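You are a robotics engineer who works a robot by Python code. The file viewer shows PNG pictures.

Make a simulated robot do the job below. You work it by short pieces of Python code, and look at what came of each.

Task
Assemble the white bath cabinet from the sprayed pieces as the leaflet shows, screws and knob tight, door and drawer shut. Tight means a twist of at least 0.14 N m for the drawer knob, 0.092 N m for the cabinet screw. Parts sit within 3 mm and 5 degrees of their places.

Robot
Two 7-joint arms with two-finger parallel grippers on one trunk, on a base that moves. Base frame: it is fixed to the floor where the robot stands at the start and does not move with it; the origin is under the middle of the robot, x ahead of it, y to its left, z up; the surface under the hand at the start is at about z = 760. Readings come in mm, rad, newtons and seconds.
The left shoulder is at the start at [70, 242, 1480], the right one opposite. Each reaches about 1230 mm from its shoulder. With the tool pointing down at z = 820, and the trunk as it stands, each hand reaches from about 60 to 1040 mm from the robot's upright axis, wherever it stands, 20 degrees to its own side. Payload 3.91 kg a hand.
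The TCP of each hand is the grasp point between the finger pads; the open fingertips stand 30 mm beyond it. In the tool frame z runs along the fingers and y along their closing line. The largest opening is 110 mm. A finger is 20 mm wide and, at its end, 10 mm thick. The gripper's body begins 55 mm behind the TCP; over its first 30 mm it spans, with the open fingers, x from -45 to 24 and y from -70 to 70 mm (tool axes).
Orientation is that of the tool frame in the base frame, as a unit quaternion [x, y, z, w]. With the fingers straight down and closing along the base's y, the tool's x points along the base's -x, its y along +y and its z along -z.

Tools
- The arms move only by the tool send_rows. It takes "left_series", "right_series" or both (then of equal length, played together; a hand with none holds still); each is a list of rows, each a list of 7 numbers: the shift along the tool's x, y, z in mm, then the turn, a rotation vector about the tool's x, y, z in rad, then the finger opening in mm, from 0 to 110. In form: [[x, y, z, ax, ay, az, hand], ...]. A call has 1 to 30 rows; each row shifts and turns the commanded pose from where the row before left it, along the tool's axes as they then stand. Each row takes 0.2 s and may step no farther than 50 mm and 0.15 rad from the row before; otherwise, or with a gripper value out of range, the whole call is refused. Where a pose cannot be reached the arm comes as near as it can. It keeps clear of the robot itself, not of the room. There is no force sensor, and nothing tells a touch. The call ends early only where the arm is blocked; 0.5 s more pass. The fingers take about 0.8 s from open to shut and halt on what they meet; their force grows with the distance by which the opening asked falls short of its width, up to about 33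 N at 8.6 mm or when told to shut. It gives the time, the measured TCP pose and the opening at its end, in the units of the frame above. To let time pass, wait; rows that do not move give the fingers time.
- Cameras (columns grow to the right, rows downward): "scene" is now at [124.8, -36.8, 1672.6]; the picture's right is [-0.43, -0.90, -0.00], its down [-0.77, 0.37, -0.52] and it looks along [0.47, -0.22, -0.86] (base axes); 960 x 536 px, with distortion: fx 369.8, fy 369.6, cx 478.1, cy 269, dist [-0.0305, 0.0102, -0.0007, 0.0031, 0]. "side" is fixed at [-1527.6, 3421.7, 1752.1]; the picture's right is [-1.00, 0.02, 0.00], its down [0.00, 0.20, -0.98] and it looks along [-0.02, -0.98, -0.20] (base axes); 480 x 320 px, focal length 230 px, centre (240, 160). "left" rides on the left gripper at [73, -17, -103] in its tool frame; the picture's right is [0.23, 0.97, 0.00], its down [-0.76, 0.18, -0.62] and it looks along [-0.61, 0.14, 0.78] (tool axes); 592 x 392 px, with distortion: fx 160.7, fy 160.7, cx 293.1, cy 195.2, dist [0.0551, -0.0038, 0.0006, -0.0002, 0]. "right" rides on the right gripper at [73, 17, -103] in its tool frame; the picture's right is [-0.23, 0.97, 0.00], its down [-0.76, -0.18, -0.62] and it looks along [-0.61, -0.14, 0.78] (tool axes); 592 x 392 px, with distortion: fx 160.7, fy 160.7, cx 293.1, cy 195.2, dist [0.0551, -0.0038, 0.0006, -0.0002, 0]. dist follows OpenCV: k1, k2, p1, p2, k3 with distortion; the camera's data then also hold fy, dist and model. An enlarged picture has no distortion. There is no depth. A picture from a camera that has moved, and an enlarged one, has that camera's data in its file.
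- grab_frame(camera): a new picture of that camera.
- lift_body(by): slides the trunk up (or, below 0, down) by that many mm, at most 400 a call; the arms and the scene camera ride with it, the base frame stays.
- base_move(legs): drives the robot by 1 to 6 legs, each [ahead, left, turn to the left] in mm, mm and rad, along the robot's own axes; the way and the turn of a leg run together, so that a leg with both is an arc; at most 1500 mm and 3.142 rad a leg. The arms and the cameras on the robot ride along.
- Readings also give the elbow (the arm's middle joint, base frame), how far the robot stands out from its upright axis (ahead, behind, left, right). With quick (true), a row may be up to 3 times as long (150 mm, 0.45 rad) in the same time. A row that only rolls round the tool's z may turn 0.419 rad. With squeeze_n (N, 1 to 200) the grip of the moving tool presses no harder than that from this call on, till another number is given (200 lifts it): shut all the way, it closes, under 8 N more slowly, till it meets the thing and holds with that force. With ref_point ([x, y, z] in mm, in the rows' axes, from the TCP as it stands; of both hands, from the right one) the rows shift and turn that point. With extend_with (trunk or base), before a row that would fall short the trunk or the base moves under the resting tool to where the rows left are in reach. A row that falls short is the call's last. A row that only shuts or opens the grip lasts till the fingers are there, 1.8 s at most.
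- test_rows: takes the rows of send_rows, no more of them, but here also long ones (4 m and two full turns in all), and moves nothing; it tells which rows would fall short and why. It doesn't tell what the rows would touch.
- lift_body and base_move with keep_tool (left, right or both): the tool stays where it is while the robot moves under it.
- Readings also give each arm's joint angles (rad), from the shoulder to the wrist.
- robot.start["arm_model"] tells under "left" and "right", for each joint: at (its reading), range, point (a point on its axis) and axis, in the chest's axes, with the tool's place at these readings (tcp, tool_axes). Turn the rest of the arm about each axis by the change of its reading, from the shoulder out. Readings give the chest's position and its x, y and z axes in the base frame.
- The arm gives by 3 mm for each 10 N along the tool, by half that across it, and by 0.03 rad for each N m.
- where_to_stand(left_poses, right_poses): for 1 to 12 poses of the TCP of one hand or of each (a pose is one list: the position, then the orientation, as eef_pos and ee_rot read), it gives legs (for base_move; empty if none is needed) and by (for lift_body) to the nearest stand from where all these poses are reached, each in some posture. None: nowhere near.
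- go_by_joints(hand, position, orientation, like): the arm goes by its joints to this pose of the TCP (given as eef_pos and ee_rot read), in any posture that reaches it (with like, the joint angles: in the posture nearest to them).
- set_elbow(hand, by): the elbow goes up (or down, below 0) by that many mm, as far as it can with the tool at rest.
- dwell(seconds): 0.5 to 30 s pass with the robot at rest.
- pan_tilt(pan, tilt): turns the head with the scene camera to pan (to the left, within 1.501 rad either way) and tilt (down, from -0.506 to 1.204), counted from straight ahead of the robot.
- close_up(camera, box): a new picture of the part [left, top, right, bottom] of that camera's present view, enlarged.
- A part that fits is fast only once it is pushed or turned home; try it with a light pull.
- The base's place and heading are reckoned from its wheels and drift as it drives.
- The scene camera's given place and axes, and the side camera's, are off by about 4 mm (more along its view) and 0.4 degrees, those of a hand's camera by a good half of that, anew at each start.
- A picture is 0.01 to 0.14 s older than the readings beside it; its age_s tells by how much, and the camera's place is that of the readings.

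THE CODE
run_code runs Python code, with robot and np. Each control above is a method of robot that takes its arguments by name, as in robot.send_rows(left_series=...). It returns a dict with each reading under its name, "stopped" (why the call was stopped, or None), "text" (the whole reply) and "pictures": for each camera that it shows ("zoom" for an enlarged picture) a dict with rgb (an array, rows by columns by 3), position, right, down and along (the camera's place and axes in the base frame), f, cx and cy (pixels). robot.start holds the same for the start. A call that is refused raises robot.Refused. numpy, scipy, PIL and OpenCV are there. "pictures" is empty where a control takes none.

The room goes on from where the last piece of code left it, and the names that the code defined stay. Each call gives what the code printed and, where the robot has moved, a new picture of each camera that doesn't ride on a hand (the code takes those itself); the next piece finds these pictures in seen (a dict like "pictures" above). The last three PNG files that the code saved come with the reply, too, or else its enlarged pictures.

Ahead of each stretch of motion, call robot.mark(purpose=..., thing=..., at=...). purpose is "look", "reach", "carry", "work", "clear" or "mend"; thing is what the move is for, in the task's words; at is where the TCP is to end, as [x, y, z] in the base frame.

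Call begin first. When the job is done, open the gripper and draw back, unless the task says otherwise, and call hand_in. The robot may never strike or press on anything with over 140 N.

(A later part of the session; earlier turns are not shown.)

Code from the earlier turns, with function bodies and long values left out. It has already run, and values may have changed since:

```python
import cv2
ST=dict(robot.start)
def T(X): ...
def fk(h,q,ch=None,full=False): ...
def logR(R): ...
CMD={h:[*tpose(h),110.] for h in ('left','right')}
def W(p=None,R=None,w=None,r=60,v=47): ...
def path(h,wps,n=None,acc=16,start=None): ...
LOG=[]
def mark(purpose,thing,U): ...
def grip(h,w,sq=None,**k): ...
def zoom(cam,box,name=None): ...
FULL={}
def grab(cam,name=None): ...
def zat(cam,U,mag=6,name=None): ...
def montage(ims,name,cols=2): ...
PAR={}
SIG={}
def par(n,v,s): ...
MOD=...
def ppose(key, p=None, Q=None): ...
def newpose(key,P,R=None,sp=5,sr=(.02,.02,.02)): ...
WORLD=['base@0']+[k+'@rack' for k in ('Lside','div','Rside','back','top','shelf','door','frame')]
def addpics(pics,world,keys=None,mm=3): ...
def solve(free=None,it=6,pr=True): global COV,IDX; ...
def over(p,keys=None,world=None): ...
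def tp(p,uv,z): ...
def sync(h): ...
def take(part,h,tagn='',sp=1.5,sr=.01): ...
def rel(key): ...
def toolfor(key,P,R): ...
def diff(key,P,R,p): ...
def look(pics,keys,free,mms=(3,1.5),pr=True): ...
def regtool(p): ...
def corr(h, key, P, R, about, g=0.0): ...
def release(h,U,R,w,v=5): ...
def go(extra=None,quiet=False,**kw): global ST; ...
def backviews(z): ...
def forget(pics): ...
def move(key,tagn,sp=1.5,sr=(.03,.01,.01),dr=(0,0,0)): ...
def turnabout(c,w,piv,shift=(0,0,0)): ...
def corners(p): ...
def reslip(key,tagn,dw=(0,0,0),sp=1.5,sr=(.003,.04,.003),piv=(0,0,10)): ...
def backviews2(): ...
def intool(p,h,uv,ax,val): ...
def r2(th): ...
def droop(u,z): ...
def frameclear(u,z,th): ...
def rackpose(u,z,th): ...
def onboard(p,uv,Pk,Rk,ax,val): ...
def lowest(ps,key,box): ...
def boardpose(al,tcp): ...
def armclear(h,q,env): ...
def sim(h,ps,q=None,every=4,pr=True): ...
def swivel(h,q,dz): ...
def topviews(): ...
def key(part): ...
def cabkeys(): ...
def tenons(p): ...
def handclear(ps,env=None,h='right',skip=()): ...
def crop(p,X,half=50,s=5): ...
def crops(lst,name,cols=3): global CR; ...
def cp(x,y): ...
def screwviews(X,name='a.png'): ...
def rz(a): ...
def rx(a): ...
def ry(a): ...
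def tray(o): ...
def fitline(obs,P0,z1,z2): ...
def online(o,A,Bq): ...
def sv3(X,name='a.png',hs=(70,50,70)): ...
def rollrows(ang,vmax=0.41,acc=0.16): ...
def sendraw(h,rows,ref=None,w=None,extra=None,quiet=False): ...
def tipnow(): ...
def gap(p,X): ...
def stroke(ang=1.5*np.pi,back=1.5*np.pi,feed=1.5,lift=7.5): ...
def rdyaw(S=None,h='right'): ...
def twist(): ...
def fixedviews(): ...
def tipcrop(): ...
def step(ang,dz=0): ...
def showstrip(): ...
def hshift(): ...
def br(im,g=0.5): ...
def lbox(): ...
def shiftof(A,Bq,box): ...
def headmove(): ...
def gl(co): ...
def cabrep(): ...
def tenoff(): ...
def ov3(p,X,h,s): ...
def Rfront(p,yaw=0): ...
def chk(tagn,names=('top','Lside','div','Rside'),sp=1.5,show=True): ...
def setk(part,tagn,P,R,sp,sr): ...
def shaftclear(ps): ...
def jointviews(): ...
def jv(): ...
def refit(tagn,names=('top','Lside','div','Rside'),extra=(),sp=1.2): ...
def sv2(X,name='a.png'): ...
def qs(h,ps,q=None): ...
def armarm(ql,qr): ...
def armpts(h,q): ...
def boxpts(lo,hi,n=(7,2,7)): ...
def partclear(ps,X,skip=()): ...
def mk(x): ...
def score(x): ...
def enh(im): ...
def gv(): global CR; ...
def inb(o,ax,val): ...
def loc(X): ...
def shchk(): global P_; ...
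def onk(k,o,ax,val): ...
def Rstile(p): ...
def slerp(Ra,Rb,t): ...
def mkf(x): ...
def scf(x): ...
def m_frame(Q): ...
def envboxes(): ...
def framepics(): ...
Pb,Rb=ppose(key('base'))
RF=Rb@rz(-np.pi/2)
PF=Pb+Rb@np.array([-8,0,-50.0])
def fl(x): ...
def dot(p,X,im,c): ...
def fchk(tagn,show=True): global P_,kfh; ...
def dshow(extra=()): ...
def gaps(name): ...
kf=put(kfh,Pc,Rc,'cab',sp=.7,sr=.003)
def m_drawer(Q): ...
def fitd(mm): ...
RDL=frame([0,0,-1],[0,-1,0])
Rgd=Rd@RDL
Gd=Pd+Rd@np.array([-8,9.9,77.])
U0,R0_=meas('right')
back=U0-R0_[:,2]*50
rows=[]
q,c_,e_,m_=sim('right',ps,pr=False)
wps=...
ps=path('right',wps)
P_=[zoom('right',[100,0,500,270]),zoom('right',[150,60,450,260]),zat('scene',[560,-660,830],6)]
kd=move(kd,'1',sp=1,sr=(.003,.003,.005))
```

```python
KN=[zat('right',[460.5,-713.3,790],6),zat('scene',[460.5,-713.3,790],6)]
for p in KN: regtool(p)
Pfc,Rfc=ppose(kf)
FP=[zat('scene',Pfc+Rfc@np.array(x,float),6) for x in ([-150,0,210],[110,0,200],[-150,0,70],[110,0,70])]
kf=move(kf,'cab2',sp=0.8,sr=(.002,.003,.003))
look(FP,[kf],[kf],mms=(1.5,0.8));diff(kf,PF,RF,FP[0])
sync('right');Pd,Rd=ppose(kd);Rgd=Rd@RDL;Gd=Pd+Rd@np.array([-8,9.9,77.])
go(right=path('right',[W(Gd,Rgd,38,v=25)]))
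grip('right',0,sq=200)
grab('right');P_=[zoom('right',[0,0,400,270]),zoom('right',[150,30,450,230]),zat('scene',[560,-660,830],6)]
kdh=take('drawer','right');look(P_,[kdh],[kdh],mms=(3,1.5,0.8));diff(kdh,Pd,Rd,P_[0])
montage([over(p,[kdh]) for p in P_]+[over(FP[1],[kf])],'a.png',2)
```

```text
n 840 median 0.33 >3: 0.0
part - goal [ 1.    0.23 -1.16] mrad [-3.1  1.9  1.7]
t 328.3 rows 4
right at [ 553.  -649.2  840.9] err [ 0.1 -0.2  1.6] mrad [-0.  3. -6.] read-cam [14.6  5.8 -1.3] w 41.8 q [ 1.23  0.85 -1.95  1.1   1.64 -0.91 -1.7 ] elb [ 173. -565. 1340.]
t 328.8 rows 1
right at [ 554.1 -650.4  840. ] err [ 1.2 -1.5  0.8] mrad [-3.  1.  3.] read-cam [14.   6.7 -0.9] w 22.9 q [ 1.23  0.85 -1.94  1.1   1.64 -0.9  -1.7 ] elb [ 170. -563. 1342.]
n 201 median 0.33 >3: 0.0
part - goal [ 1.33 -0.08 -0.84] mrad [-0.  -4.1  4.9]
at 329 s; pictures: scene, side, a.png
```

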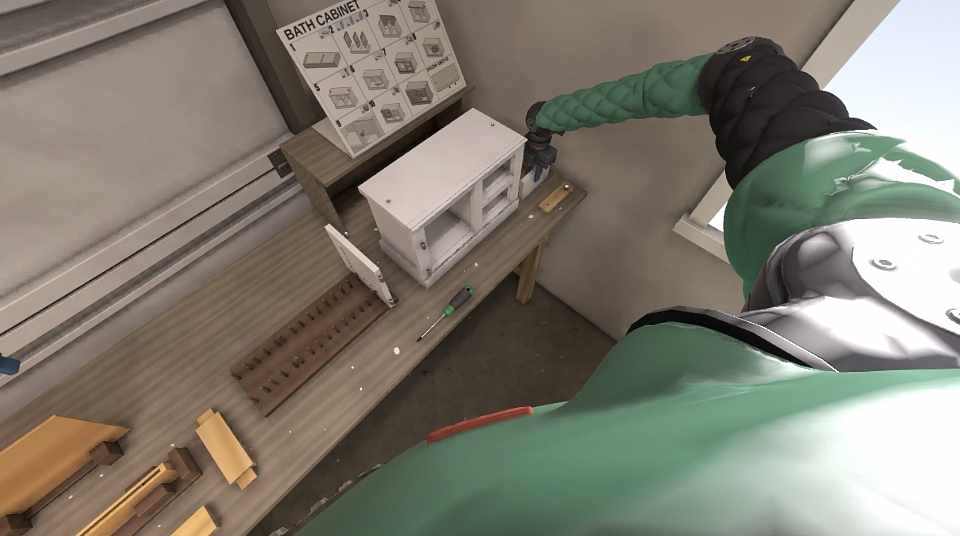

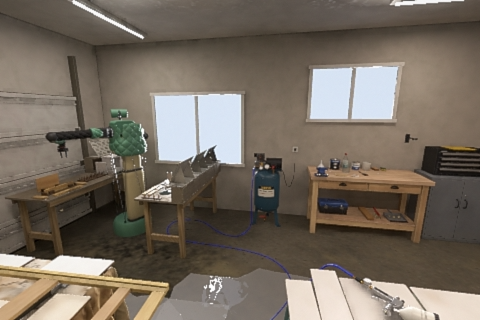

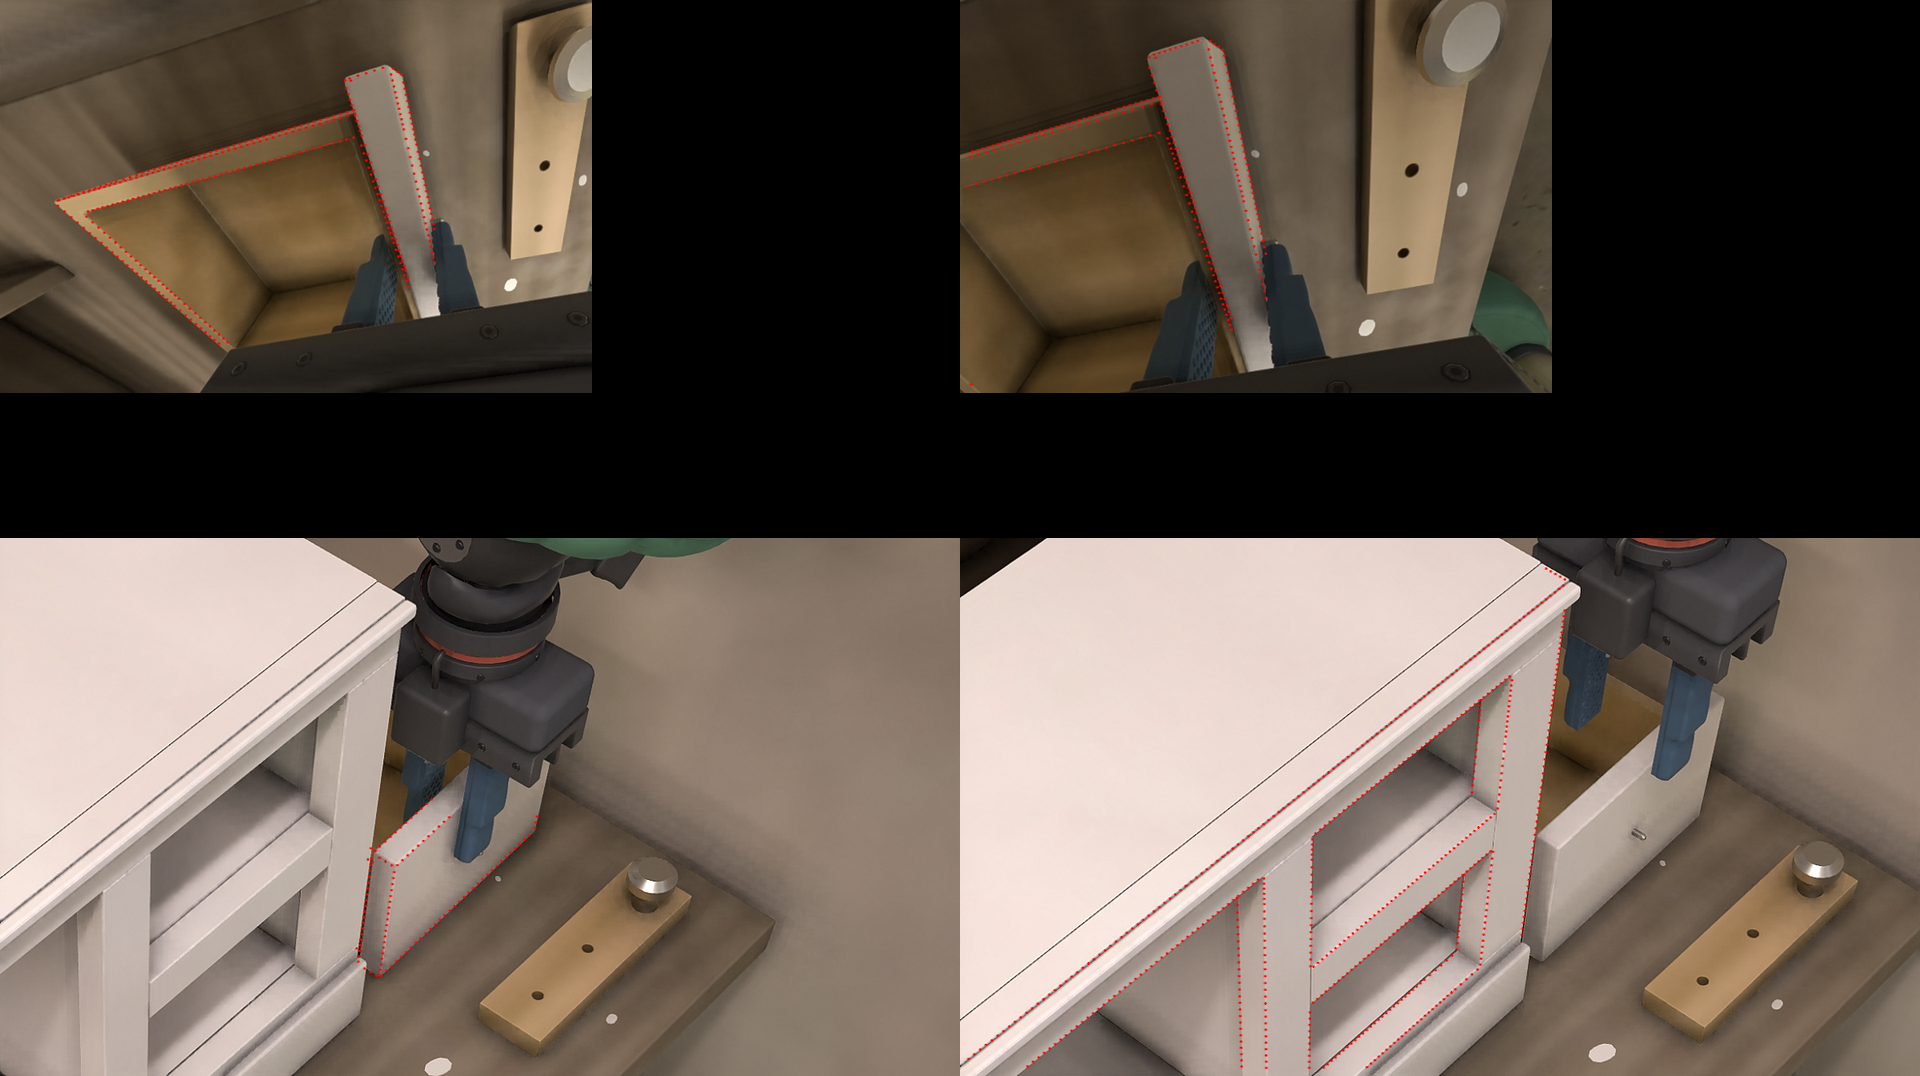

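```python
Pfc,Rfc=ppose(kf);RD=Rfc;PD=Pfc+Rfc@np.array([100.2,-7.8-14.7,158.6])
Gin,Rin=toolfor(kdh,PD,RD);print(Gin)
U0,R0_=sync('right')
pre=Gin+RD@np.array([0,-178,7.])
wps=[W(U0+[-3,0,65],R0_,v=22,r=30),W([352,-648,1000],Rin,r=75,v=44),W(pre+[-6,0,0],Rin,r=12,v=40),W(pre,Rin,v=10)]
ps=path('right',wps);print(len(ps))
p_,r_=rel(kdh);g_=lambda lo,hi:np.stack(np.meshgrid(*[np.linspace(a,b,9) for a,b in zip(lo,hi)]),-1).reshape(-1,3)
Xdr=np.concatenate([g_([-72.5,-9,0],[72.5,15,85]),g_([-63,15,0],[63,170,68])])@r_.T+p_
print([partclear([p],Xdr,skip=('drawer','table'))[:2] for p in ps])
print(sim('right',ps,pr=False)[1:],handclear(ps,skip=('drawer',)))
print([ (p[0].round()) for p in ps])
```

```text
[ 537.38 -451.52  998.04]
14
[(26, 'frame@cab2'), (26, 'frame@cab2'), (26, 'frame@cab2'), (27, 'frame@cab2'), (34, 'frame@cab2'), (34, 'frame@cab2'), (33, 'frame@cab2'), (18, 'frame@cab2'), (21, 'frame@cab2'), (23, 'frame@cab2'), (23, 'frame@cab2'), (23, 'frame@cab2'), (22, 'frame@cab2'), (16, 'frame@cab2')]
(26, np.float64(0.00015355062107337496), np.float64(0.4431746084314381)) (38, 'wall', 0)
[array([ 554., -650.,  848.]), array([ 553., -650.,  868.]), array([ 549., -650.,  892.]), array([ 525., -650.,  917.]), array([ 485., -649.,  936.]), array([ 446., -649.,  955.]), array([ 407., -648.,  974.]), array([ 372., -632.,  991.]), array([ 354., -597., 1000.]), array([ 353., -557., 1003.]), array([ 353., -518., 1004.]), array([ 353., -480., 1005.]), array([ 354., -456., 1005.]), array([ 359., -451., 1006.])]
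at 329 s; pictures: none, as the robot has not moved
```

```python
mark('carry','drawer',Gin+RD@np.array([0,-33,0.]))
go(right=ps)
def dchk(tagn,sr=(.02,.015,.004)):
    global kdh,P_
    grab('right');Pc,Rc=ppose(kdh,FULL['right'])
    P_=[zoom('right',[0,0,400,270]),zoom('right',[150,30,450,230]),zat('scene',Pc+Rc@np.array([0,130,40.]),6),zat('scene',Pc+Rc@np.array([0,20,40.]),6)]
    kdh=reslip(kdh,tagn,sp=0.8,sr=sr);look(P_,[kdh],[kdh],mms=(4,2,0.8));diff(kdh,PD,RD,P_[0])
    Pc,Rc=ppose(kdh,P_[0]);Pfc,Rfc=ppose(kf)
    for x in ([-63,169.6,0],[63,169.6,0],[-63,169.6,68],[63,169.6,68]): print(((Pc+Rc@np.array(x)-Pfc)@Rfc).round(1))
    montage([over(p,[kdh,kf]) for p in P_],'a.png',2)
dchk('b')
```

```text
t 332.0 rows 14
right at [ 359.3 -450.  1004.3] err [-0.1  1.1 -1.3] mrad [ 5.  8. -3.] read-cam [10.8  2.5  0. ] w 22.9 q [ 1.44  1.29 -2.01  2.05  1.25 -1.09 -1.11] elb [ -38. -617. 1441.]
n 361 median 0.38 >3: 0.0
part - goal [  -1.58 -179.24    6.1 ] mrad [-11.5   8.6  -1.9]
[ 35.9 -32.  163.3]
[161.9 -32.3 162.2]
[ 36.5 -31.3 231.3]
[162.5 -31.5 230.2]
at 332 s; pictures: scene, side, a.png
```

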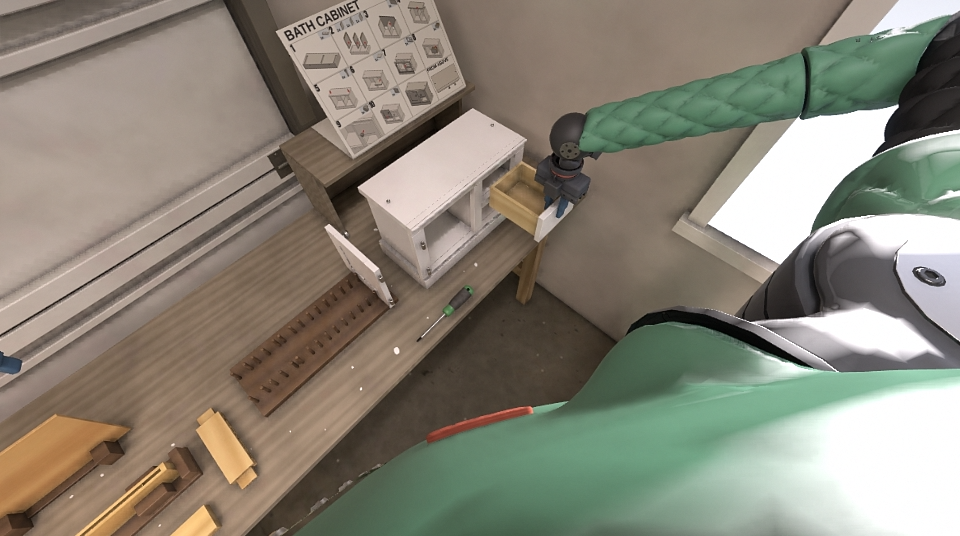

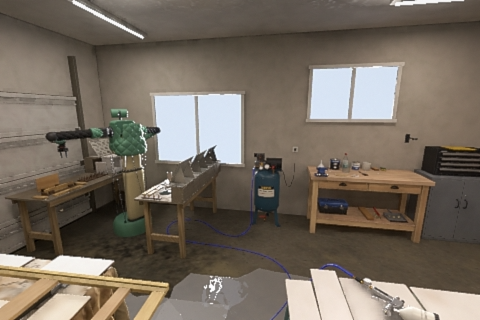

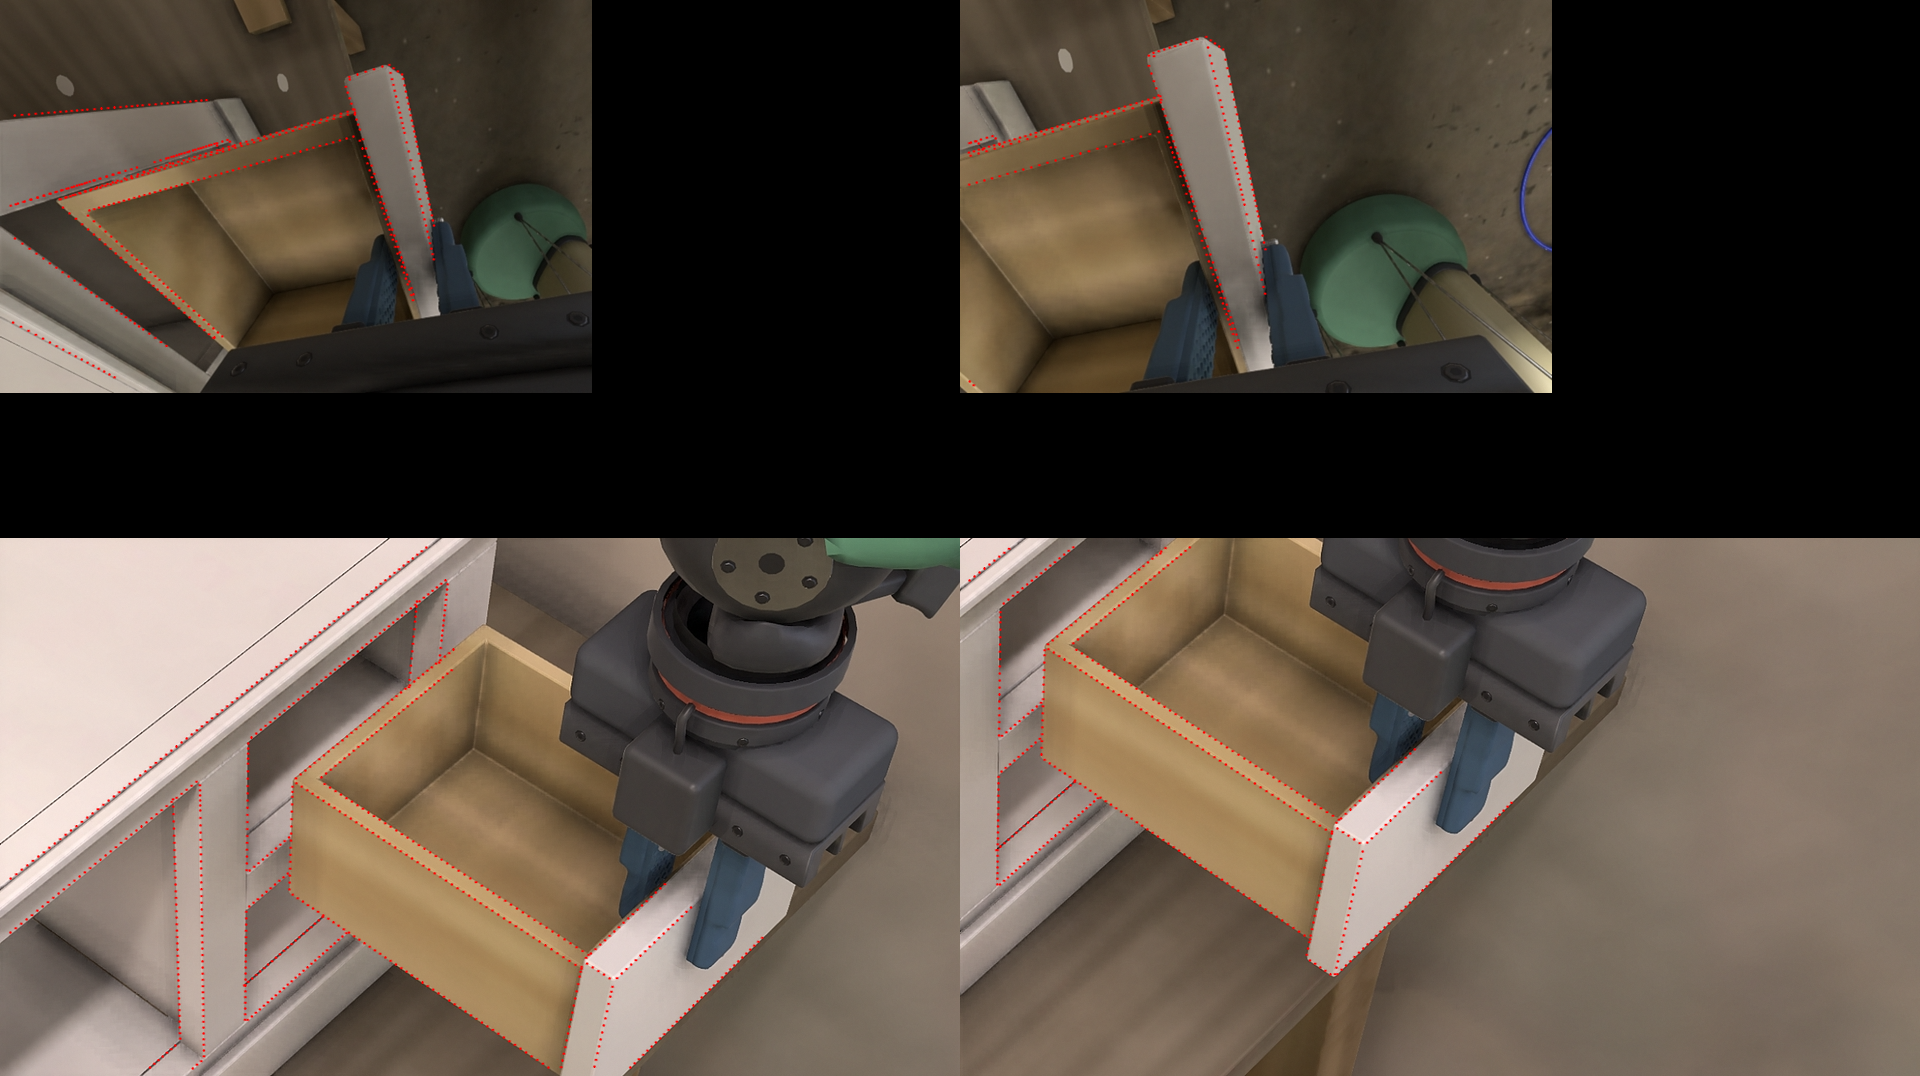

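```python
U1,R1=corr('right',kdh,PD+RD@np.array([0.2,-165,4.5]),RD,[0,120,0],g=0.8)
U2=U1+RD@np.array([0,165-44,-1.5])
ps=path('right',[W(U1,R1,v=8,r=3),W(U1+RD@np.array([0,22,0.]),R1,v=10,r=5),W(U2,R1,v=22)]);print(len(ps))
go(right=ps)
dchk('c',sr=(.005,.005,.004))
```

```text
10
t 334.4 rows 10
right at [ 493.8 -455.2 1002.4] err [ 0.2 -3.8  0.9] mrad [ -4.  -3. -11.] read-cam [ 9.9  5.4 -0.8] w 22.9 q [ 1.45  1.06 -1.97  1.82  1.36 -1.09 -1.12] elb [  81. -606. 1432.]
n 253 median 0.29 >3: 0.0
part - goal [  3.92 -44.09   3.95] mrad [ -2.5  -1.  -16. ]
[ 43.8 104.  162.1]
[169.8 102.  162.2]
[ 43.8 104.2 230.1]
[169.8 102.2 230.2]
at 334 s; pictures: scene, side, a.png
```

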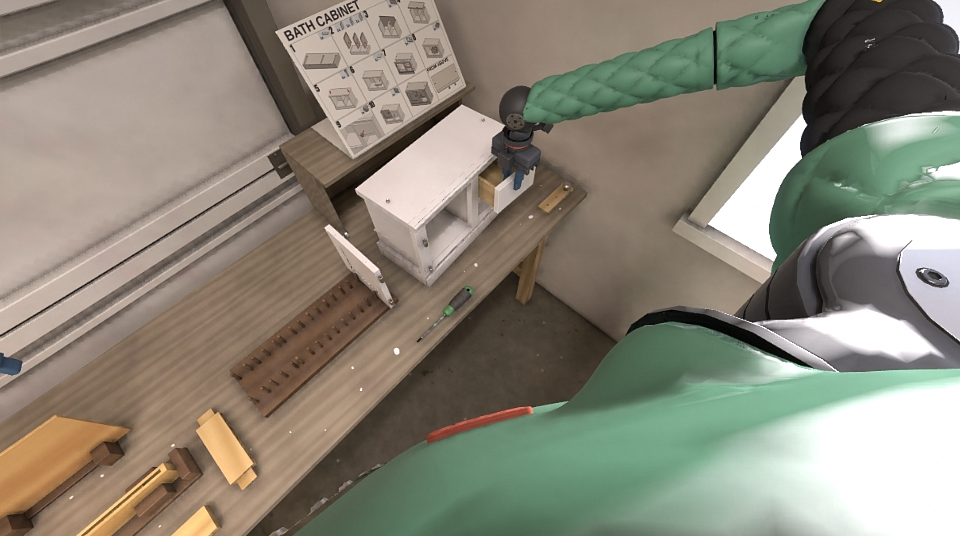

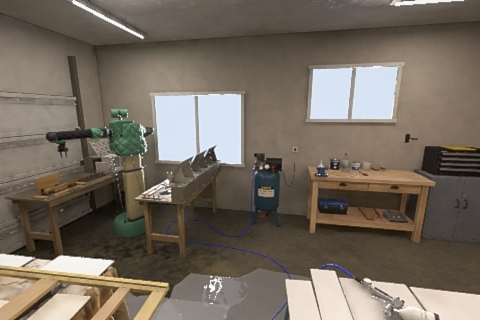

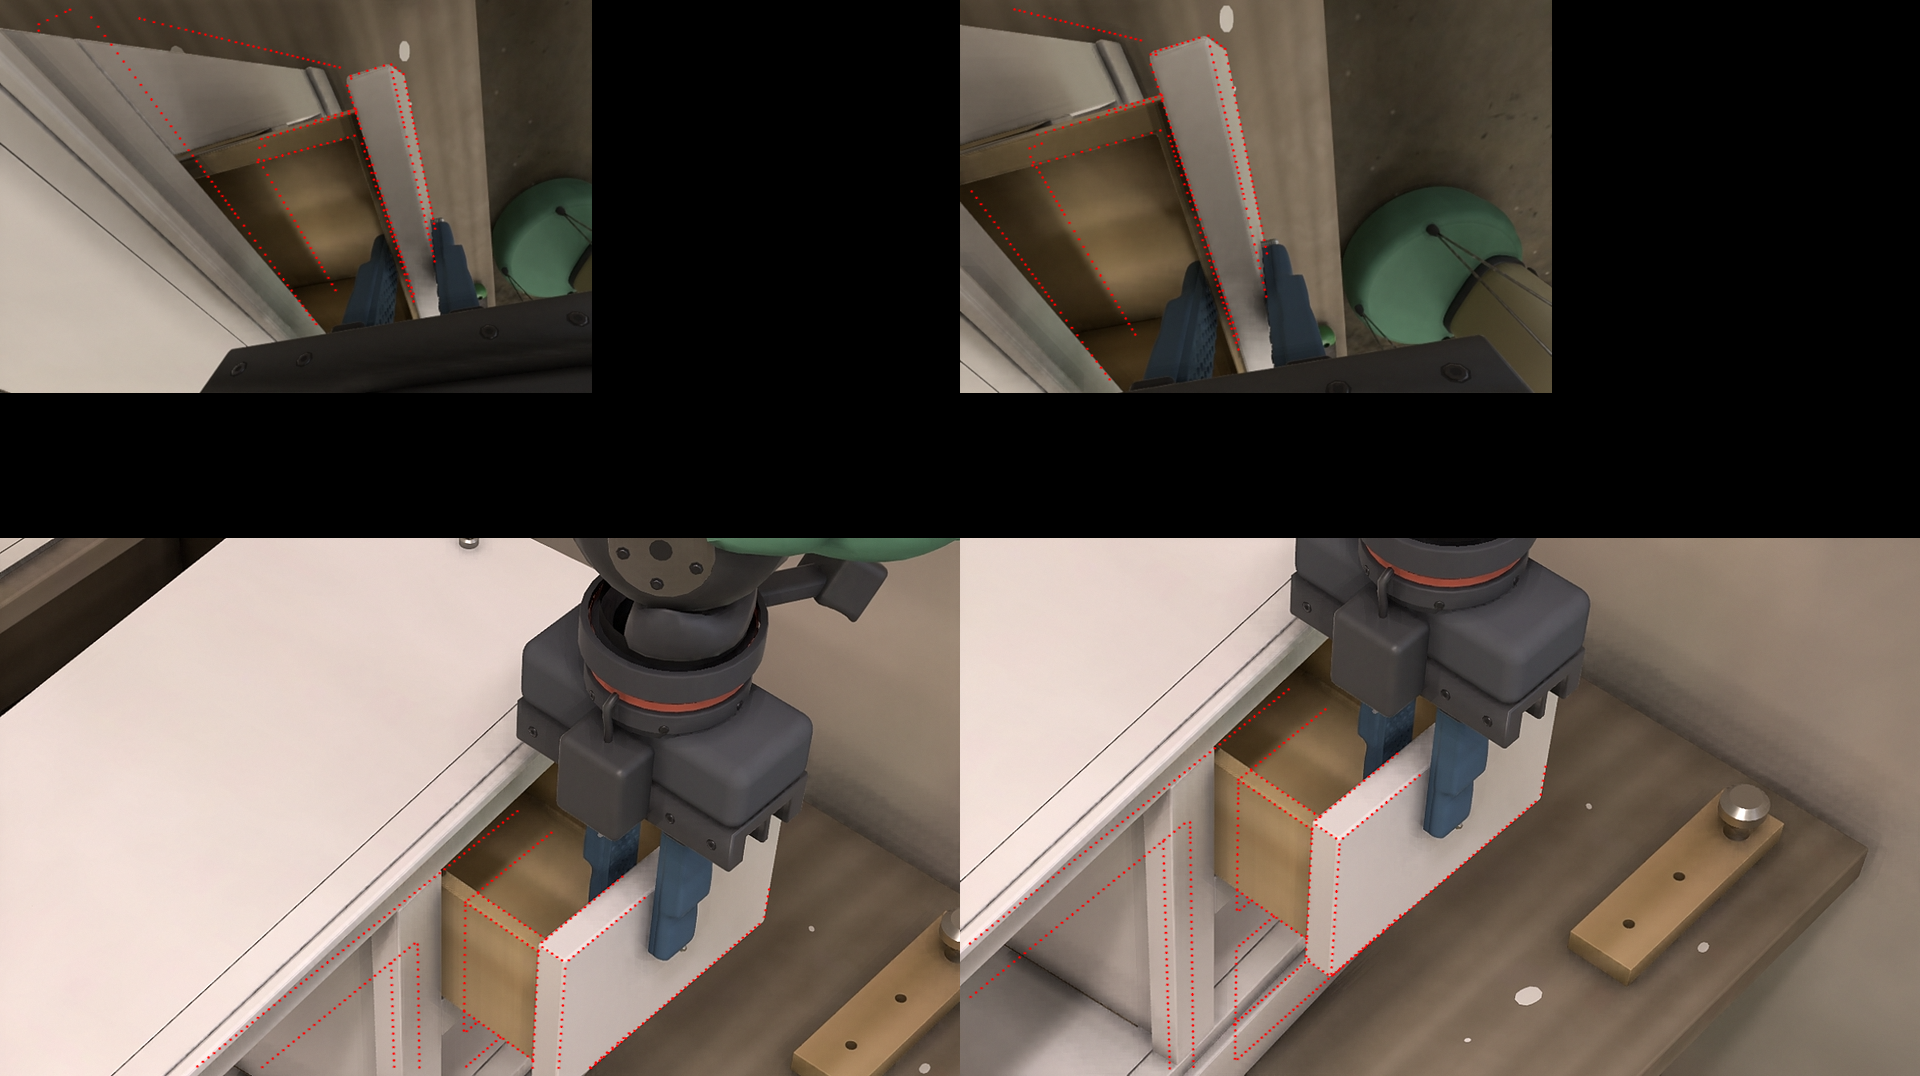

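```python
CP=[zat('scene',X_,5) for X_ in ([620,-200,1000],[640,-480,1020],[560,-220,820],[560,-440,830])]
crops([(CP[0],[556,-158,1030],60,5),(CP[1],[716,-558,1030],100,3),(CP[0],[716,-158,1030],60,5),(CP[2],[540,-158,780],60,5)],'b.png',2)
montage([over(p,[key('top'),key('base'),kf]) for p in CP],'a.png',2)
```

```text
at 334 s; pictures: b.png, a.png
```

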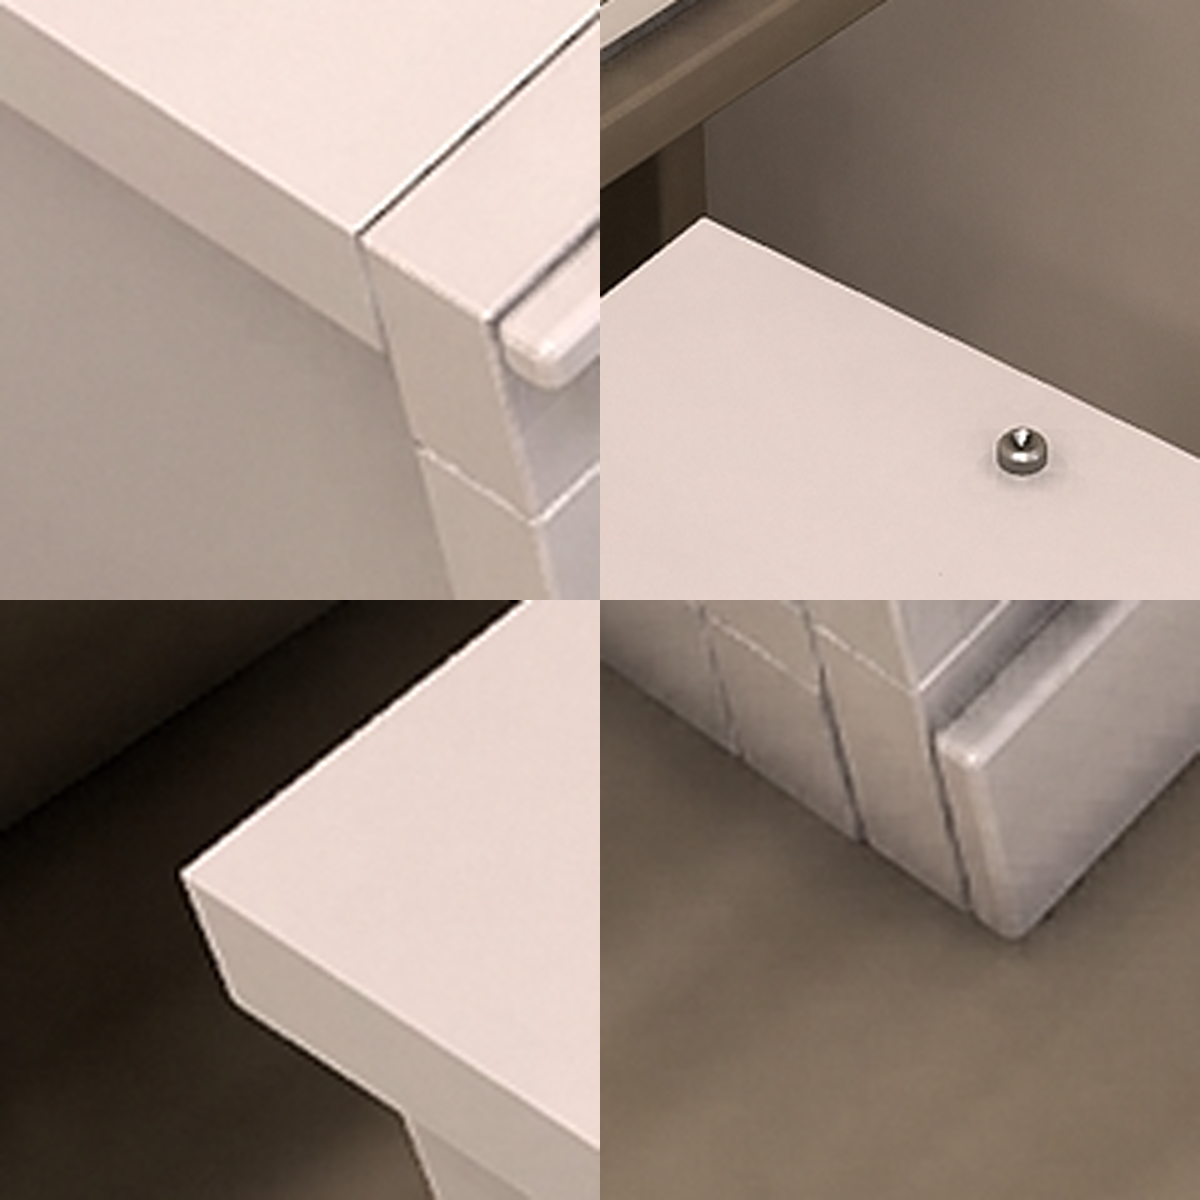

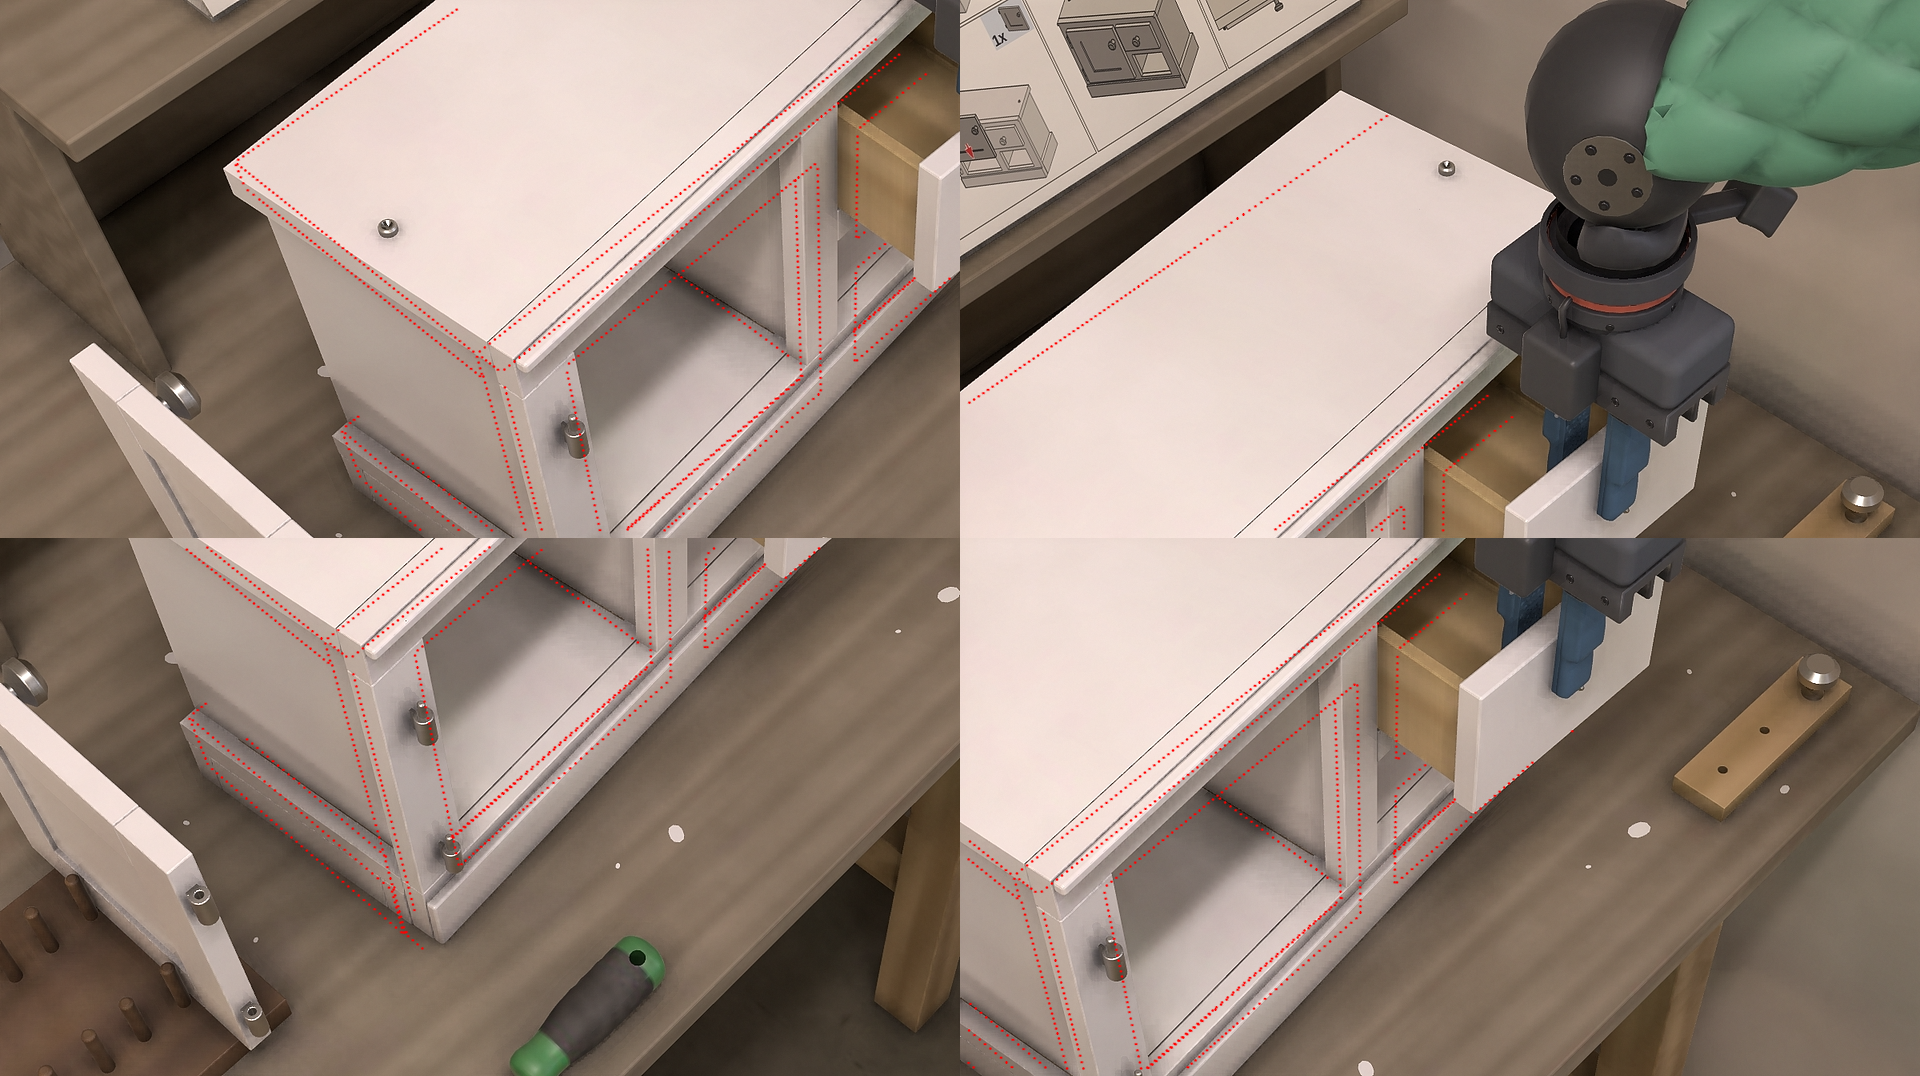

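```python
CK=['base','Lside','div','Rside','back','top','shelf','frame']
Pb0,Rb0=ppose(key('base'));RELC={n:(lambda P,R:((P-Pb0)@Rb0,Rb0.T@R))(*ppose(key(n))) for n in CK}
def _cabmodel():
    es=[];bx=[]
    for n in CK:
        P,R=RELC[n];e,b=MOD[n](PAR)
        if n in('top','frame','base','Lside'): es.append(e@R.T+P)
        for lo,hi in b:
            X=np.array([[x,y,z] for x in(lo[0],hi[0]) for y in(lo[1],hi[1]) for z in(lo[2],hi[2])])
            c=X.mean(0);Rr=np.round(R);hf=np.abs(Rr@(np.array(hi)-np.array(lo))/2);c=P+R@c;bx.append((c-hf+.35,c+hf-.35))
    return np.concatenate(es),bx
_CM=_cabmodel();MOD['cab']=lambda Q:_CM;par('d_cab',[0],1)
NC=[0]
def setcab(P,R):
    global kf,Pb,Rb
    NC[0]+=1
    for n in CK:
        p,r=RELC[n];nk=setk(n,'c%d'%NC[0],P+R@p,R@r,.5,(.002,)*3)
    kf=key('frame');Pb,Rb=ppose(key('base'))
def cabfit(pics,P=None,R=None,mms=(3,1.5,0.8),sp=3):
    if P is None: P,R=ppose(key('base'))
    k='cab@%d'%(NC[0]+1);newpose(k,P,R,sp=sp,sr=(.001,.001,.02));SIG[k][1][2]=0.5
    w=[k]+[x for x in WORLD if x.split('@')[0] not in CK]
    for mm in mms: addpics(pics,w,[k],mm=mm);solve([k]+[n for n in PAR if n.startswith('n_') and n.endswith('_%d'%len(LOG))],it=3,pr=mm==mms[-1])
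    P,R=ppose(k);setcab(P,R);print('cab',P.round(1),'mrad',(1000*logR(R)).round(1),'moved',(P-Pb0).round(1));return k
a=tp(*cp(358,238),1030.3);b=tp(*cp(704,217),1030.3);c=tp(*cp(183,874),1030.3);print(a,b,c)
yaw=np.arctan2(*((b-c)[:2]*[1,-1]));print(yaw)
R_=rz(yaw);P_0=a-R_@np.array([0,200,218]);P_0[2]=Pb0[2]
kc=cabfit(CP,P_0,R_)
montage([over(p) for p in CP],'a.png',2)
```

```text
[ 557.58 -166.05 1030.3 ] [ 759.3  -551.21 1030.3 ] [ 726.83 -152.49 1030.3 ]
0.08126405412340698
n 961 median 0.32 >3: 0.0
cab [ 573.4 -364.5  812.5] mrad [-0.2 -0.4 78. ] moved [17.4 -6.8  0.2]
at 334 s; pictures: a.png
```

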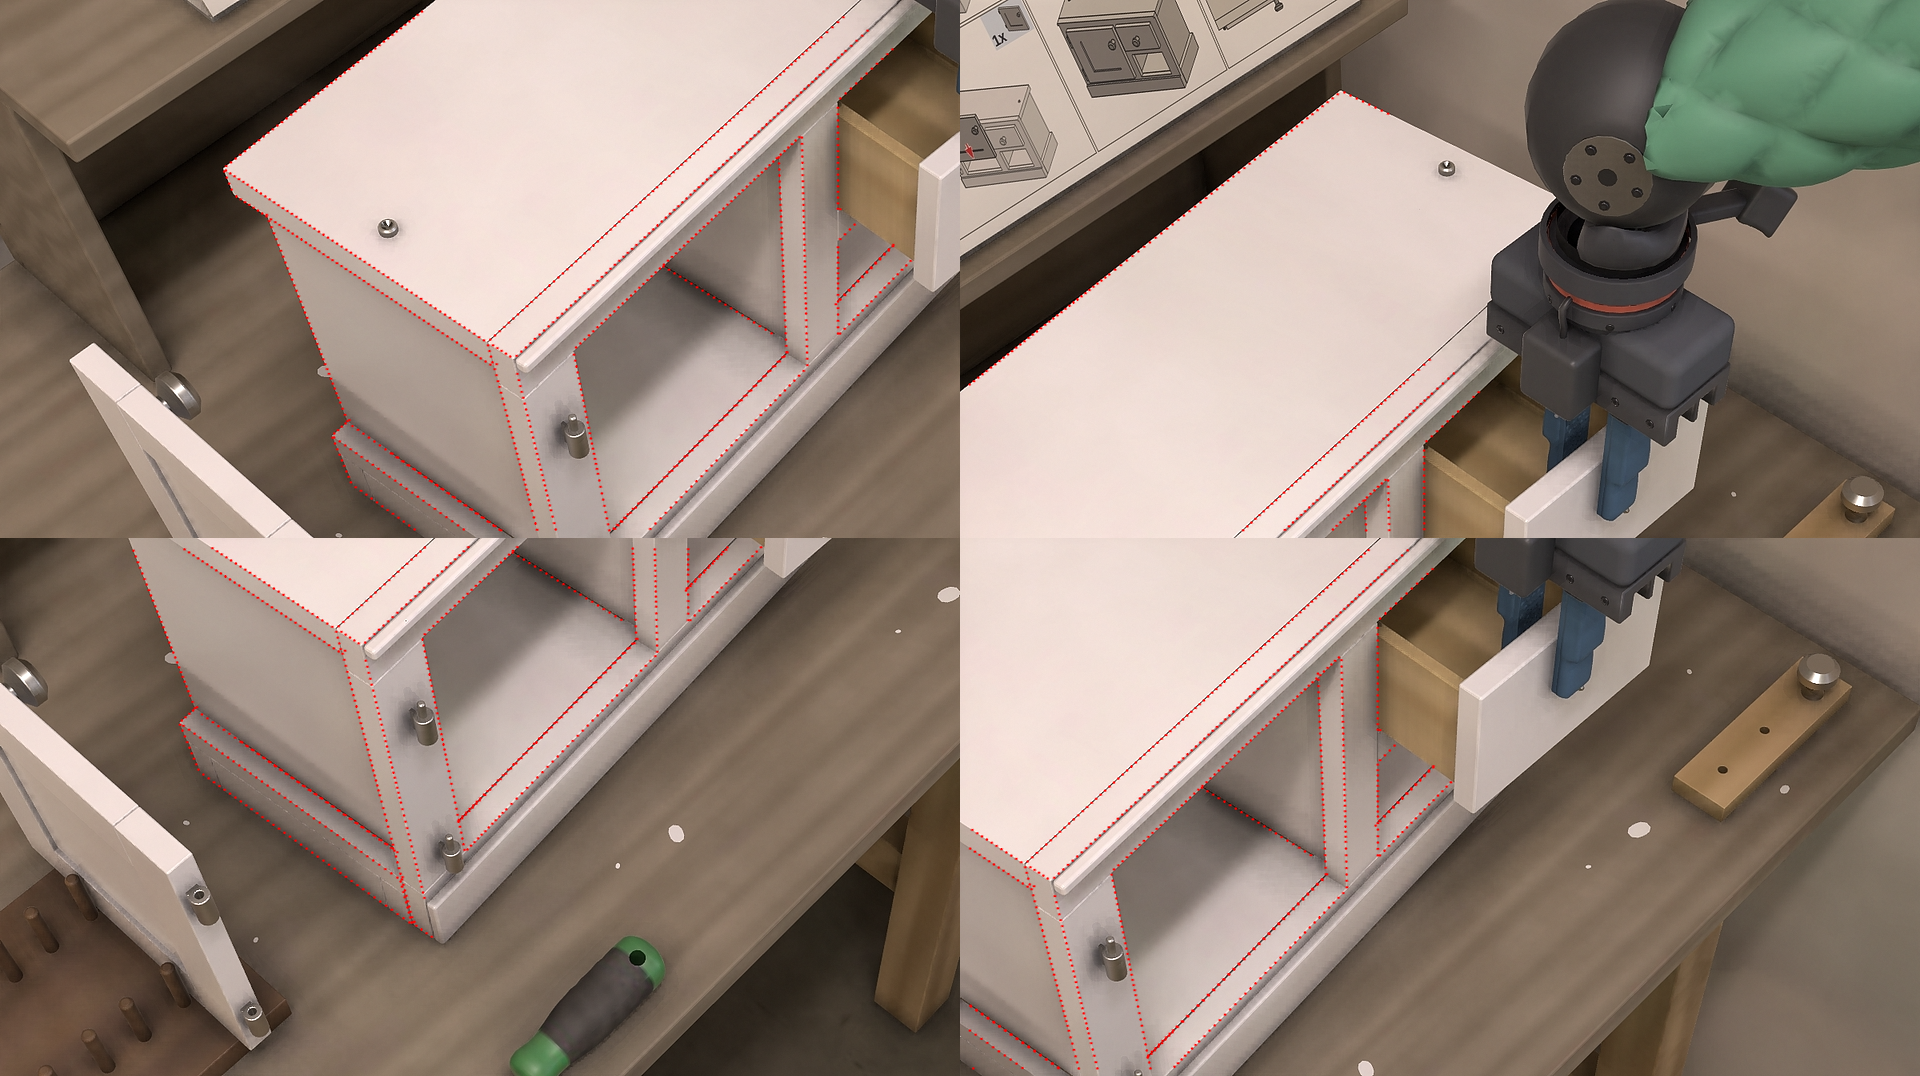

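```python
def dgoal():
    global PD,RD
    Pfc,Rfc=ppose(kf);RD=Rfc;PD=Pfc+Rfc@np.array([100.2,-7.8-14.7,158.6])
def drep():
    dgoal();Pc,Rc=ppose(kdh,FULL['right']);Pfc,Rfc=ppose(kf);diff(kdh,PD,RD,FULL['right'])
    f=lambda x:((Pc+Rc@np.array(x,float)-Pfc)@Rfc)
    for x in ([-63,169.6,0],[63,169.6,0],[-63,169.6,68],[63,169.6,68]): print(f(x).round(1))
    for xs in(-63,63):
        a,b=f([xs,15,0]),f([xs,169.6,0])
        print('side at frame front/back',[(a+(b-a)*(y-a[1])/(b[1]-a[1])).round(1) for y in(-7.8,7.8)])
drep()
for n in ('div','Rside','shelf'):
    P,R=ppose(key(n));Pfc,Rfc=ppose(kf)
    for lo,hi in MOD[n](PAR)[1][:1]:
        X=(np.array([lo,hi])@R.T+P-Pfc)@Rfc;print(n,np.sort(X,0).round(1).tolist())
Pfc,Rfc=ppose(kf)
z1=zat('right',Pfc+Rfc@np.array([165,-8,200.]),5);z2=zat('scene',Pfc+Rfc@np.array([35,-8,190.]),6);z3=zat('right',Pfc+Rfc@np.array([100,0,200.]),3)
montage([cv2.resize(br(z1['rgb']) if False else z1['rgb'],None,fx=1.6,fy=1.6),z2['rgb'],cv2.resize(z3['rgb'],None,fx=1.6,fy=1.6)],'a.png',2)
```

```text
part - goal [-10.71 -69.37   3.58] mrad [ -2.7  -0.6 -98.1]
[ 43.4  83.1 161.7]
[168.8  70.7 161.8]
[ 43.4  83.3 229.7]
[168.8  70.9 229.8]
side at frame front/back [array([ 34.5,  -7.8, 161.9]), array([ 36. ,   7.8, 161.9])]
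side at frame front/back [array([161.1,  -7.8, 162. ]), array([162.6,   7.8, 161.9])]
div [[11.4, 7.1, 50.8], [26.1, 156.0, 251.9]]
Rside [[171.3, 7.2, 51.3], [186.6, 176.2, 252.4]]
shelf [[23.1, 7.1, 143.5], [174.6, 156.6, 159.1]]
at 334 s; pictures: a.png
```

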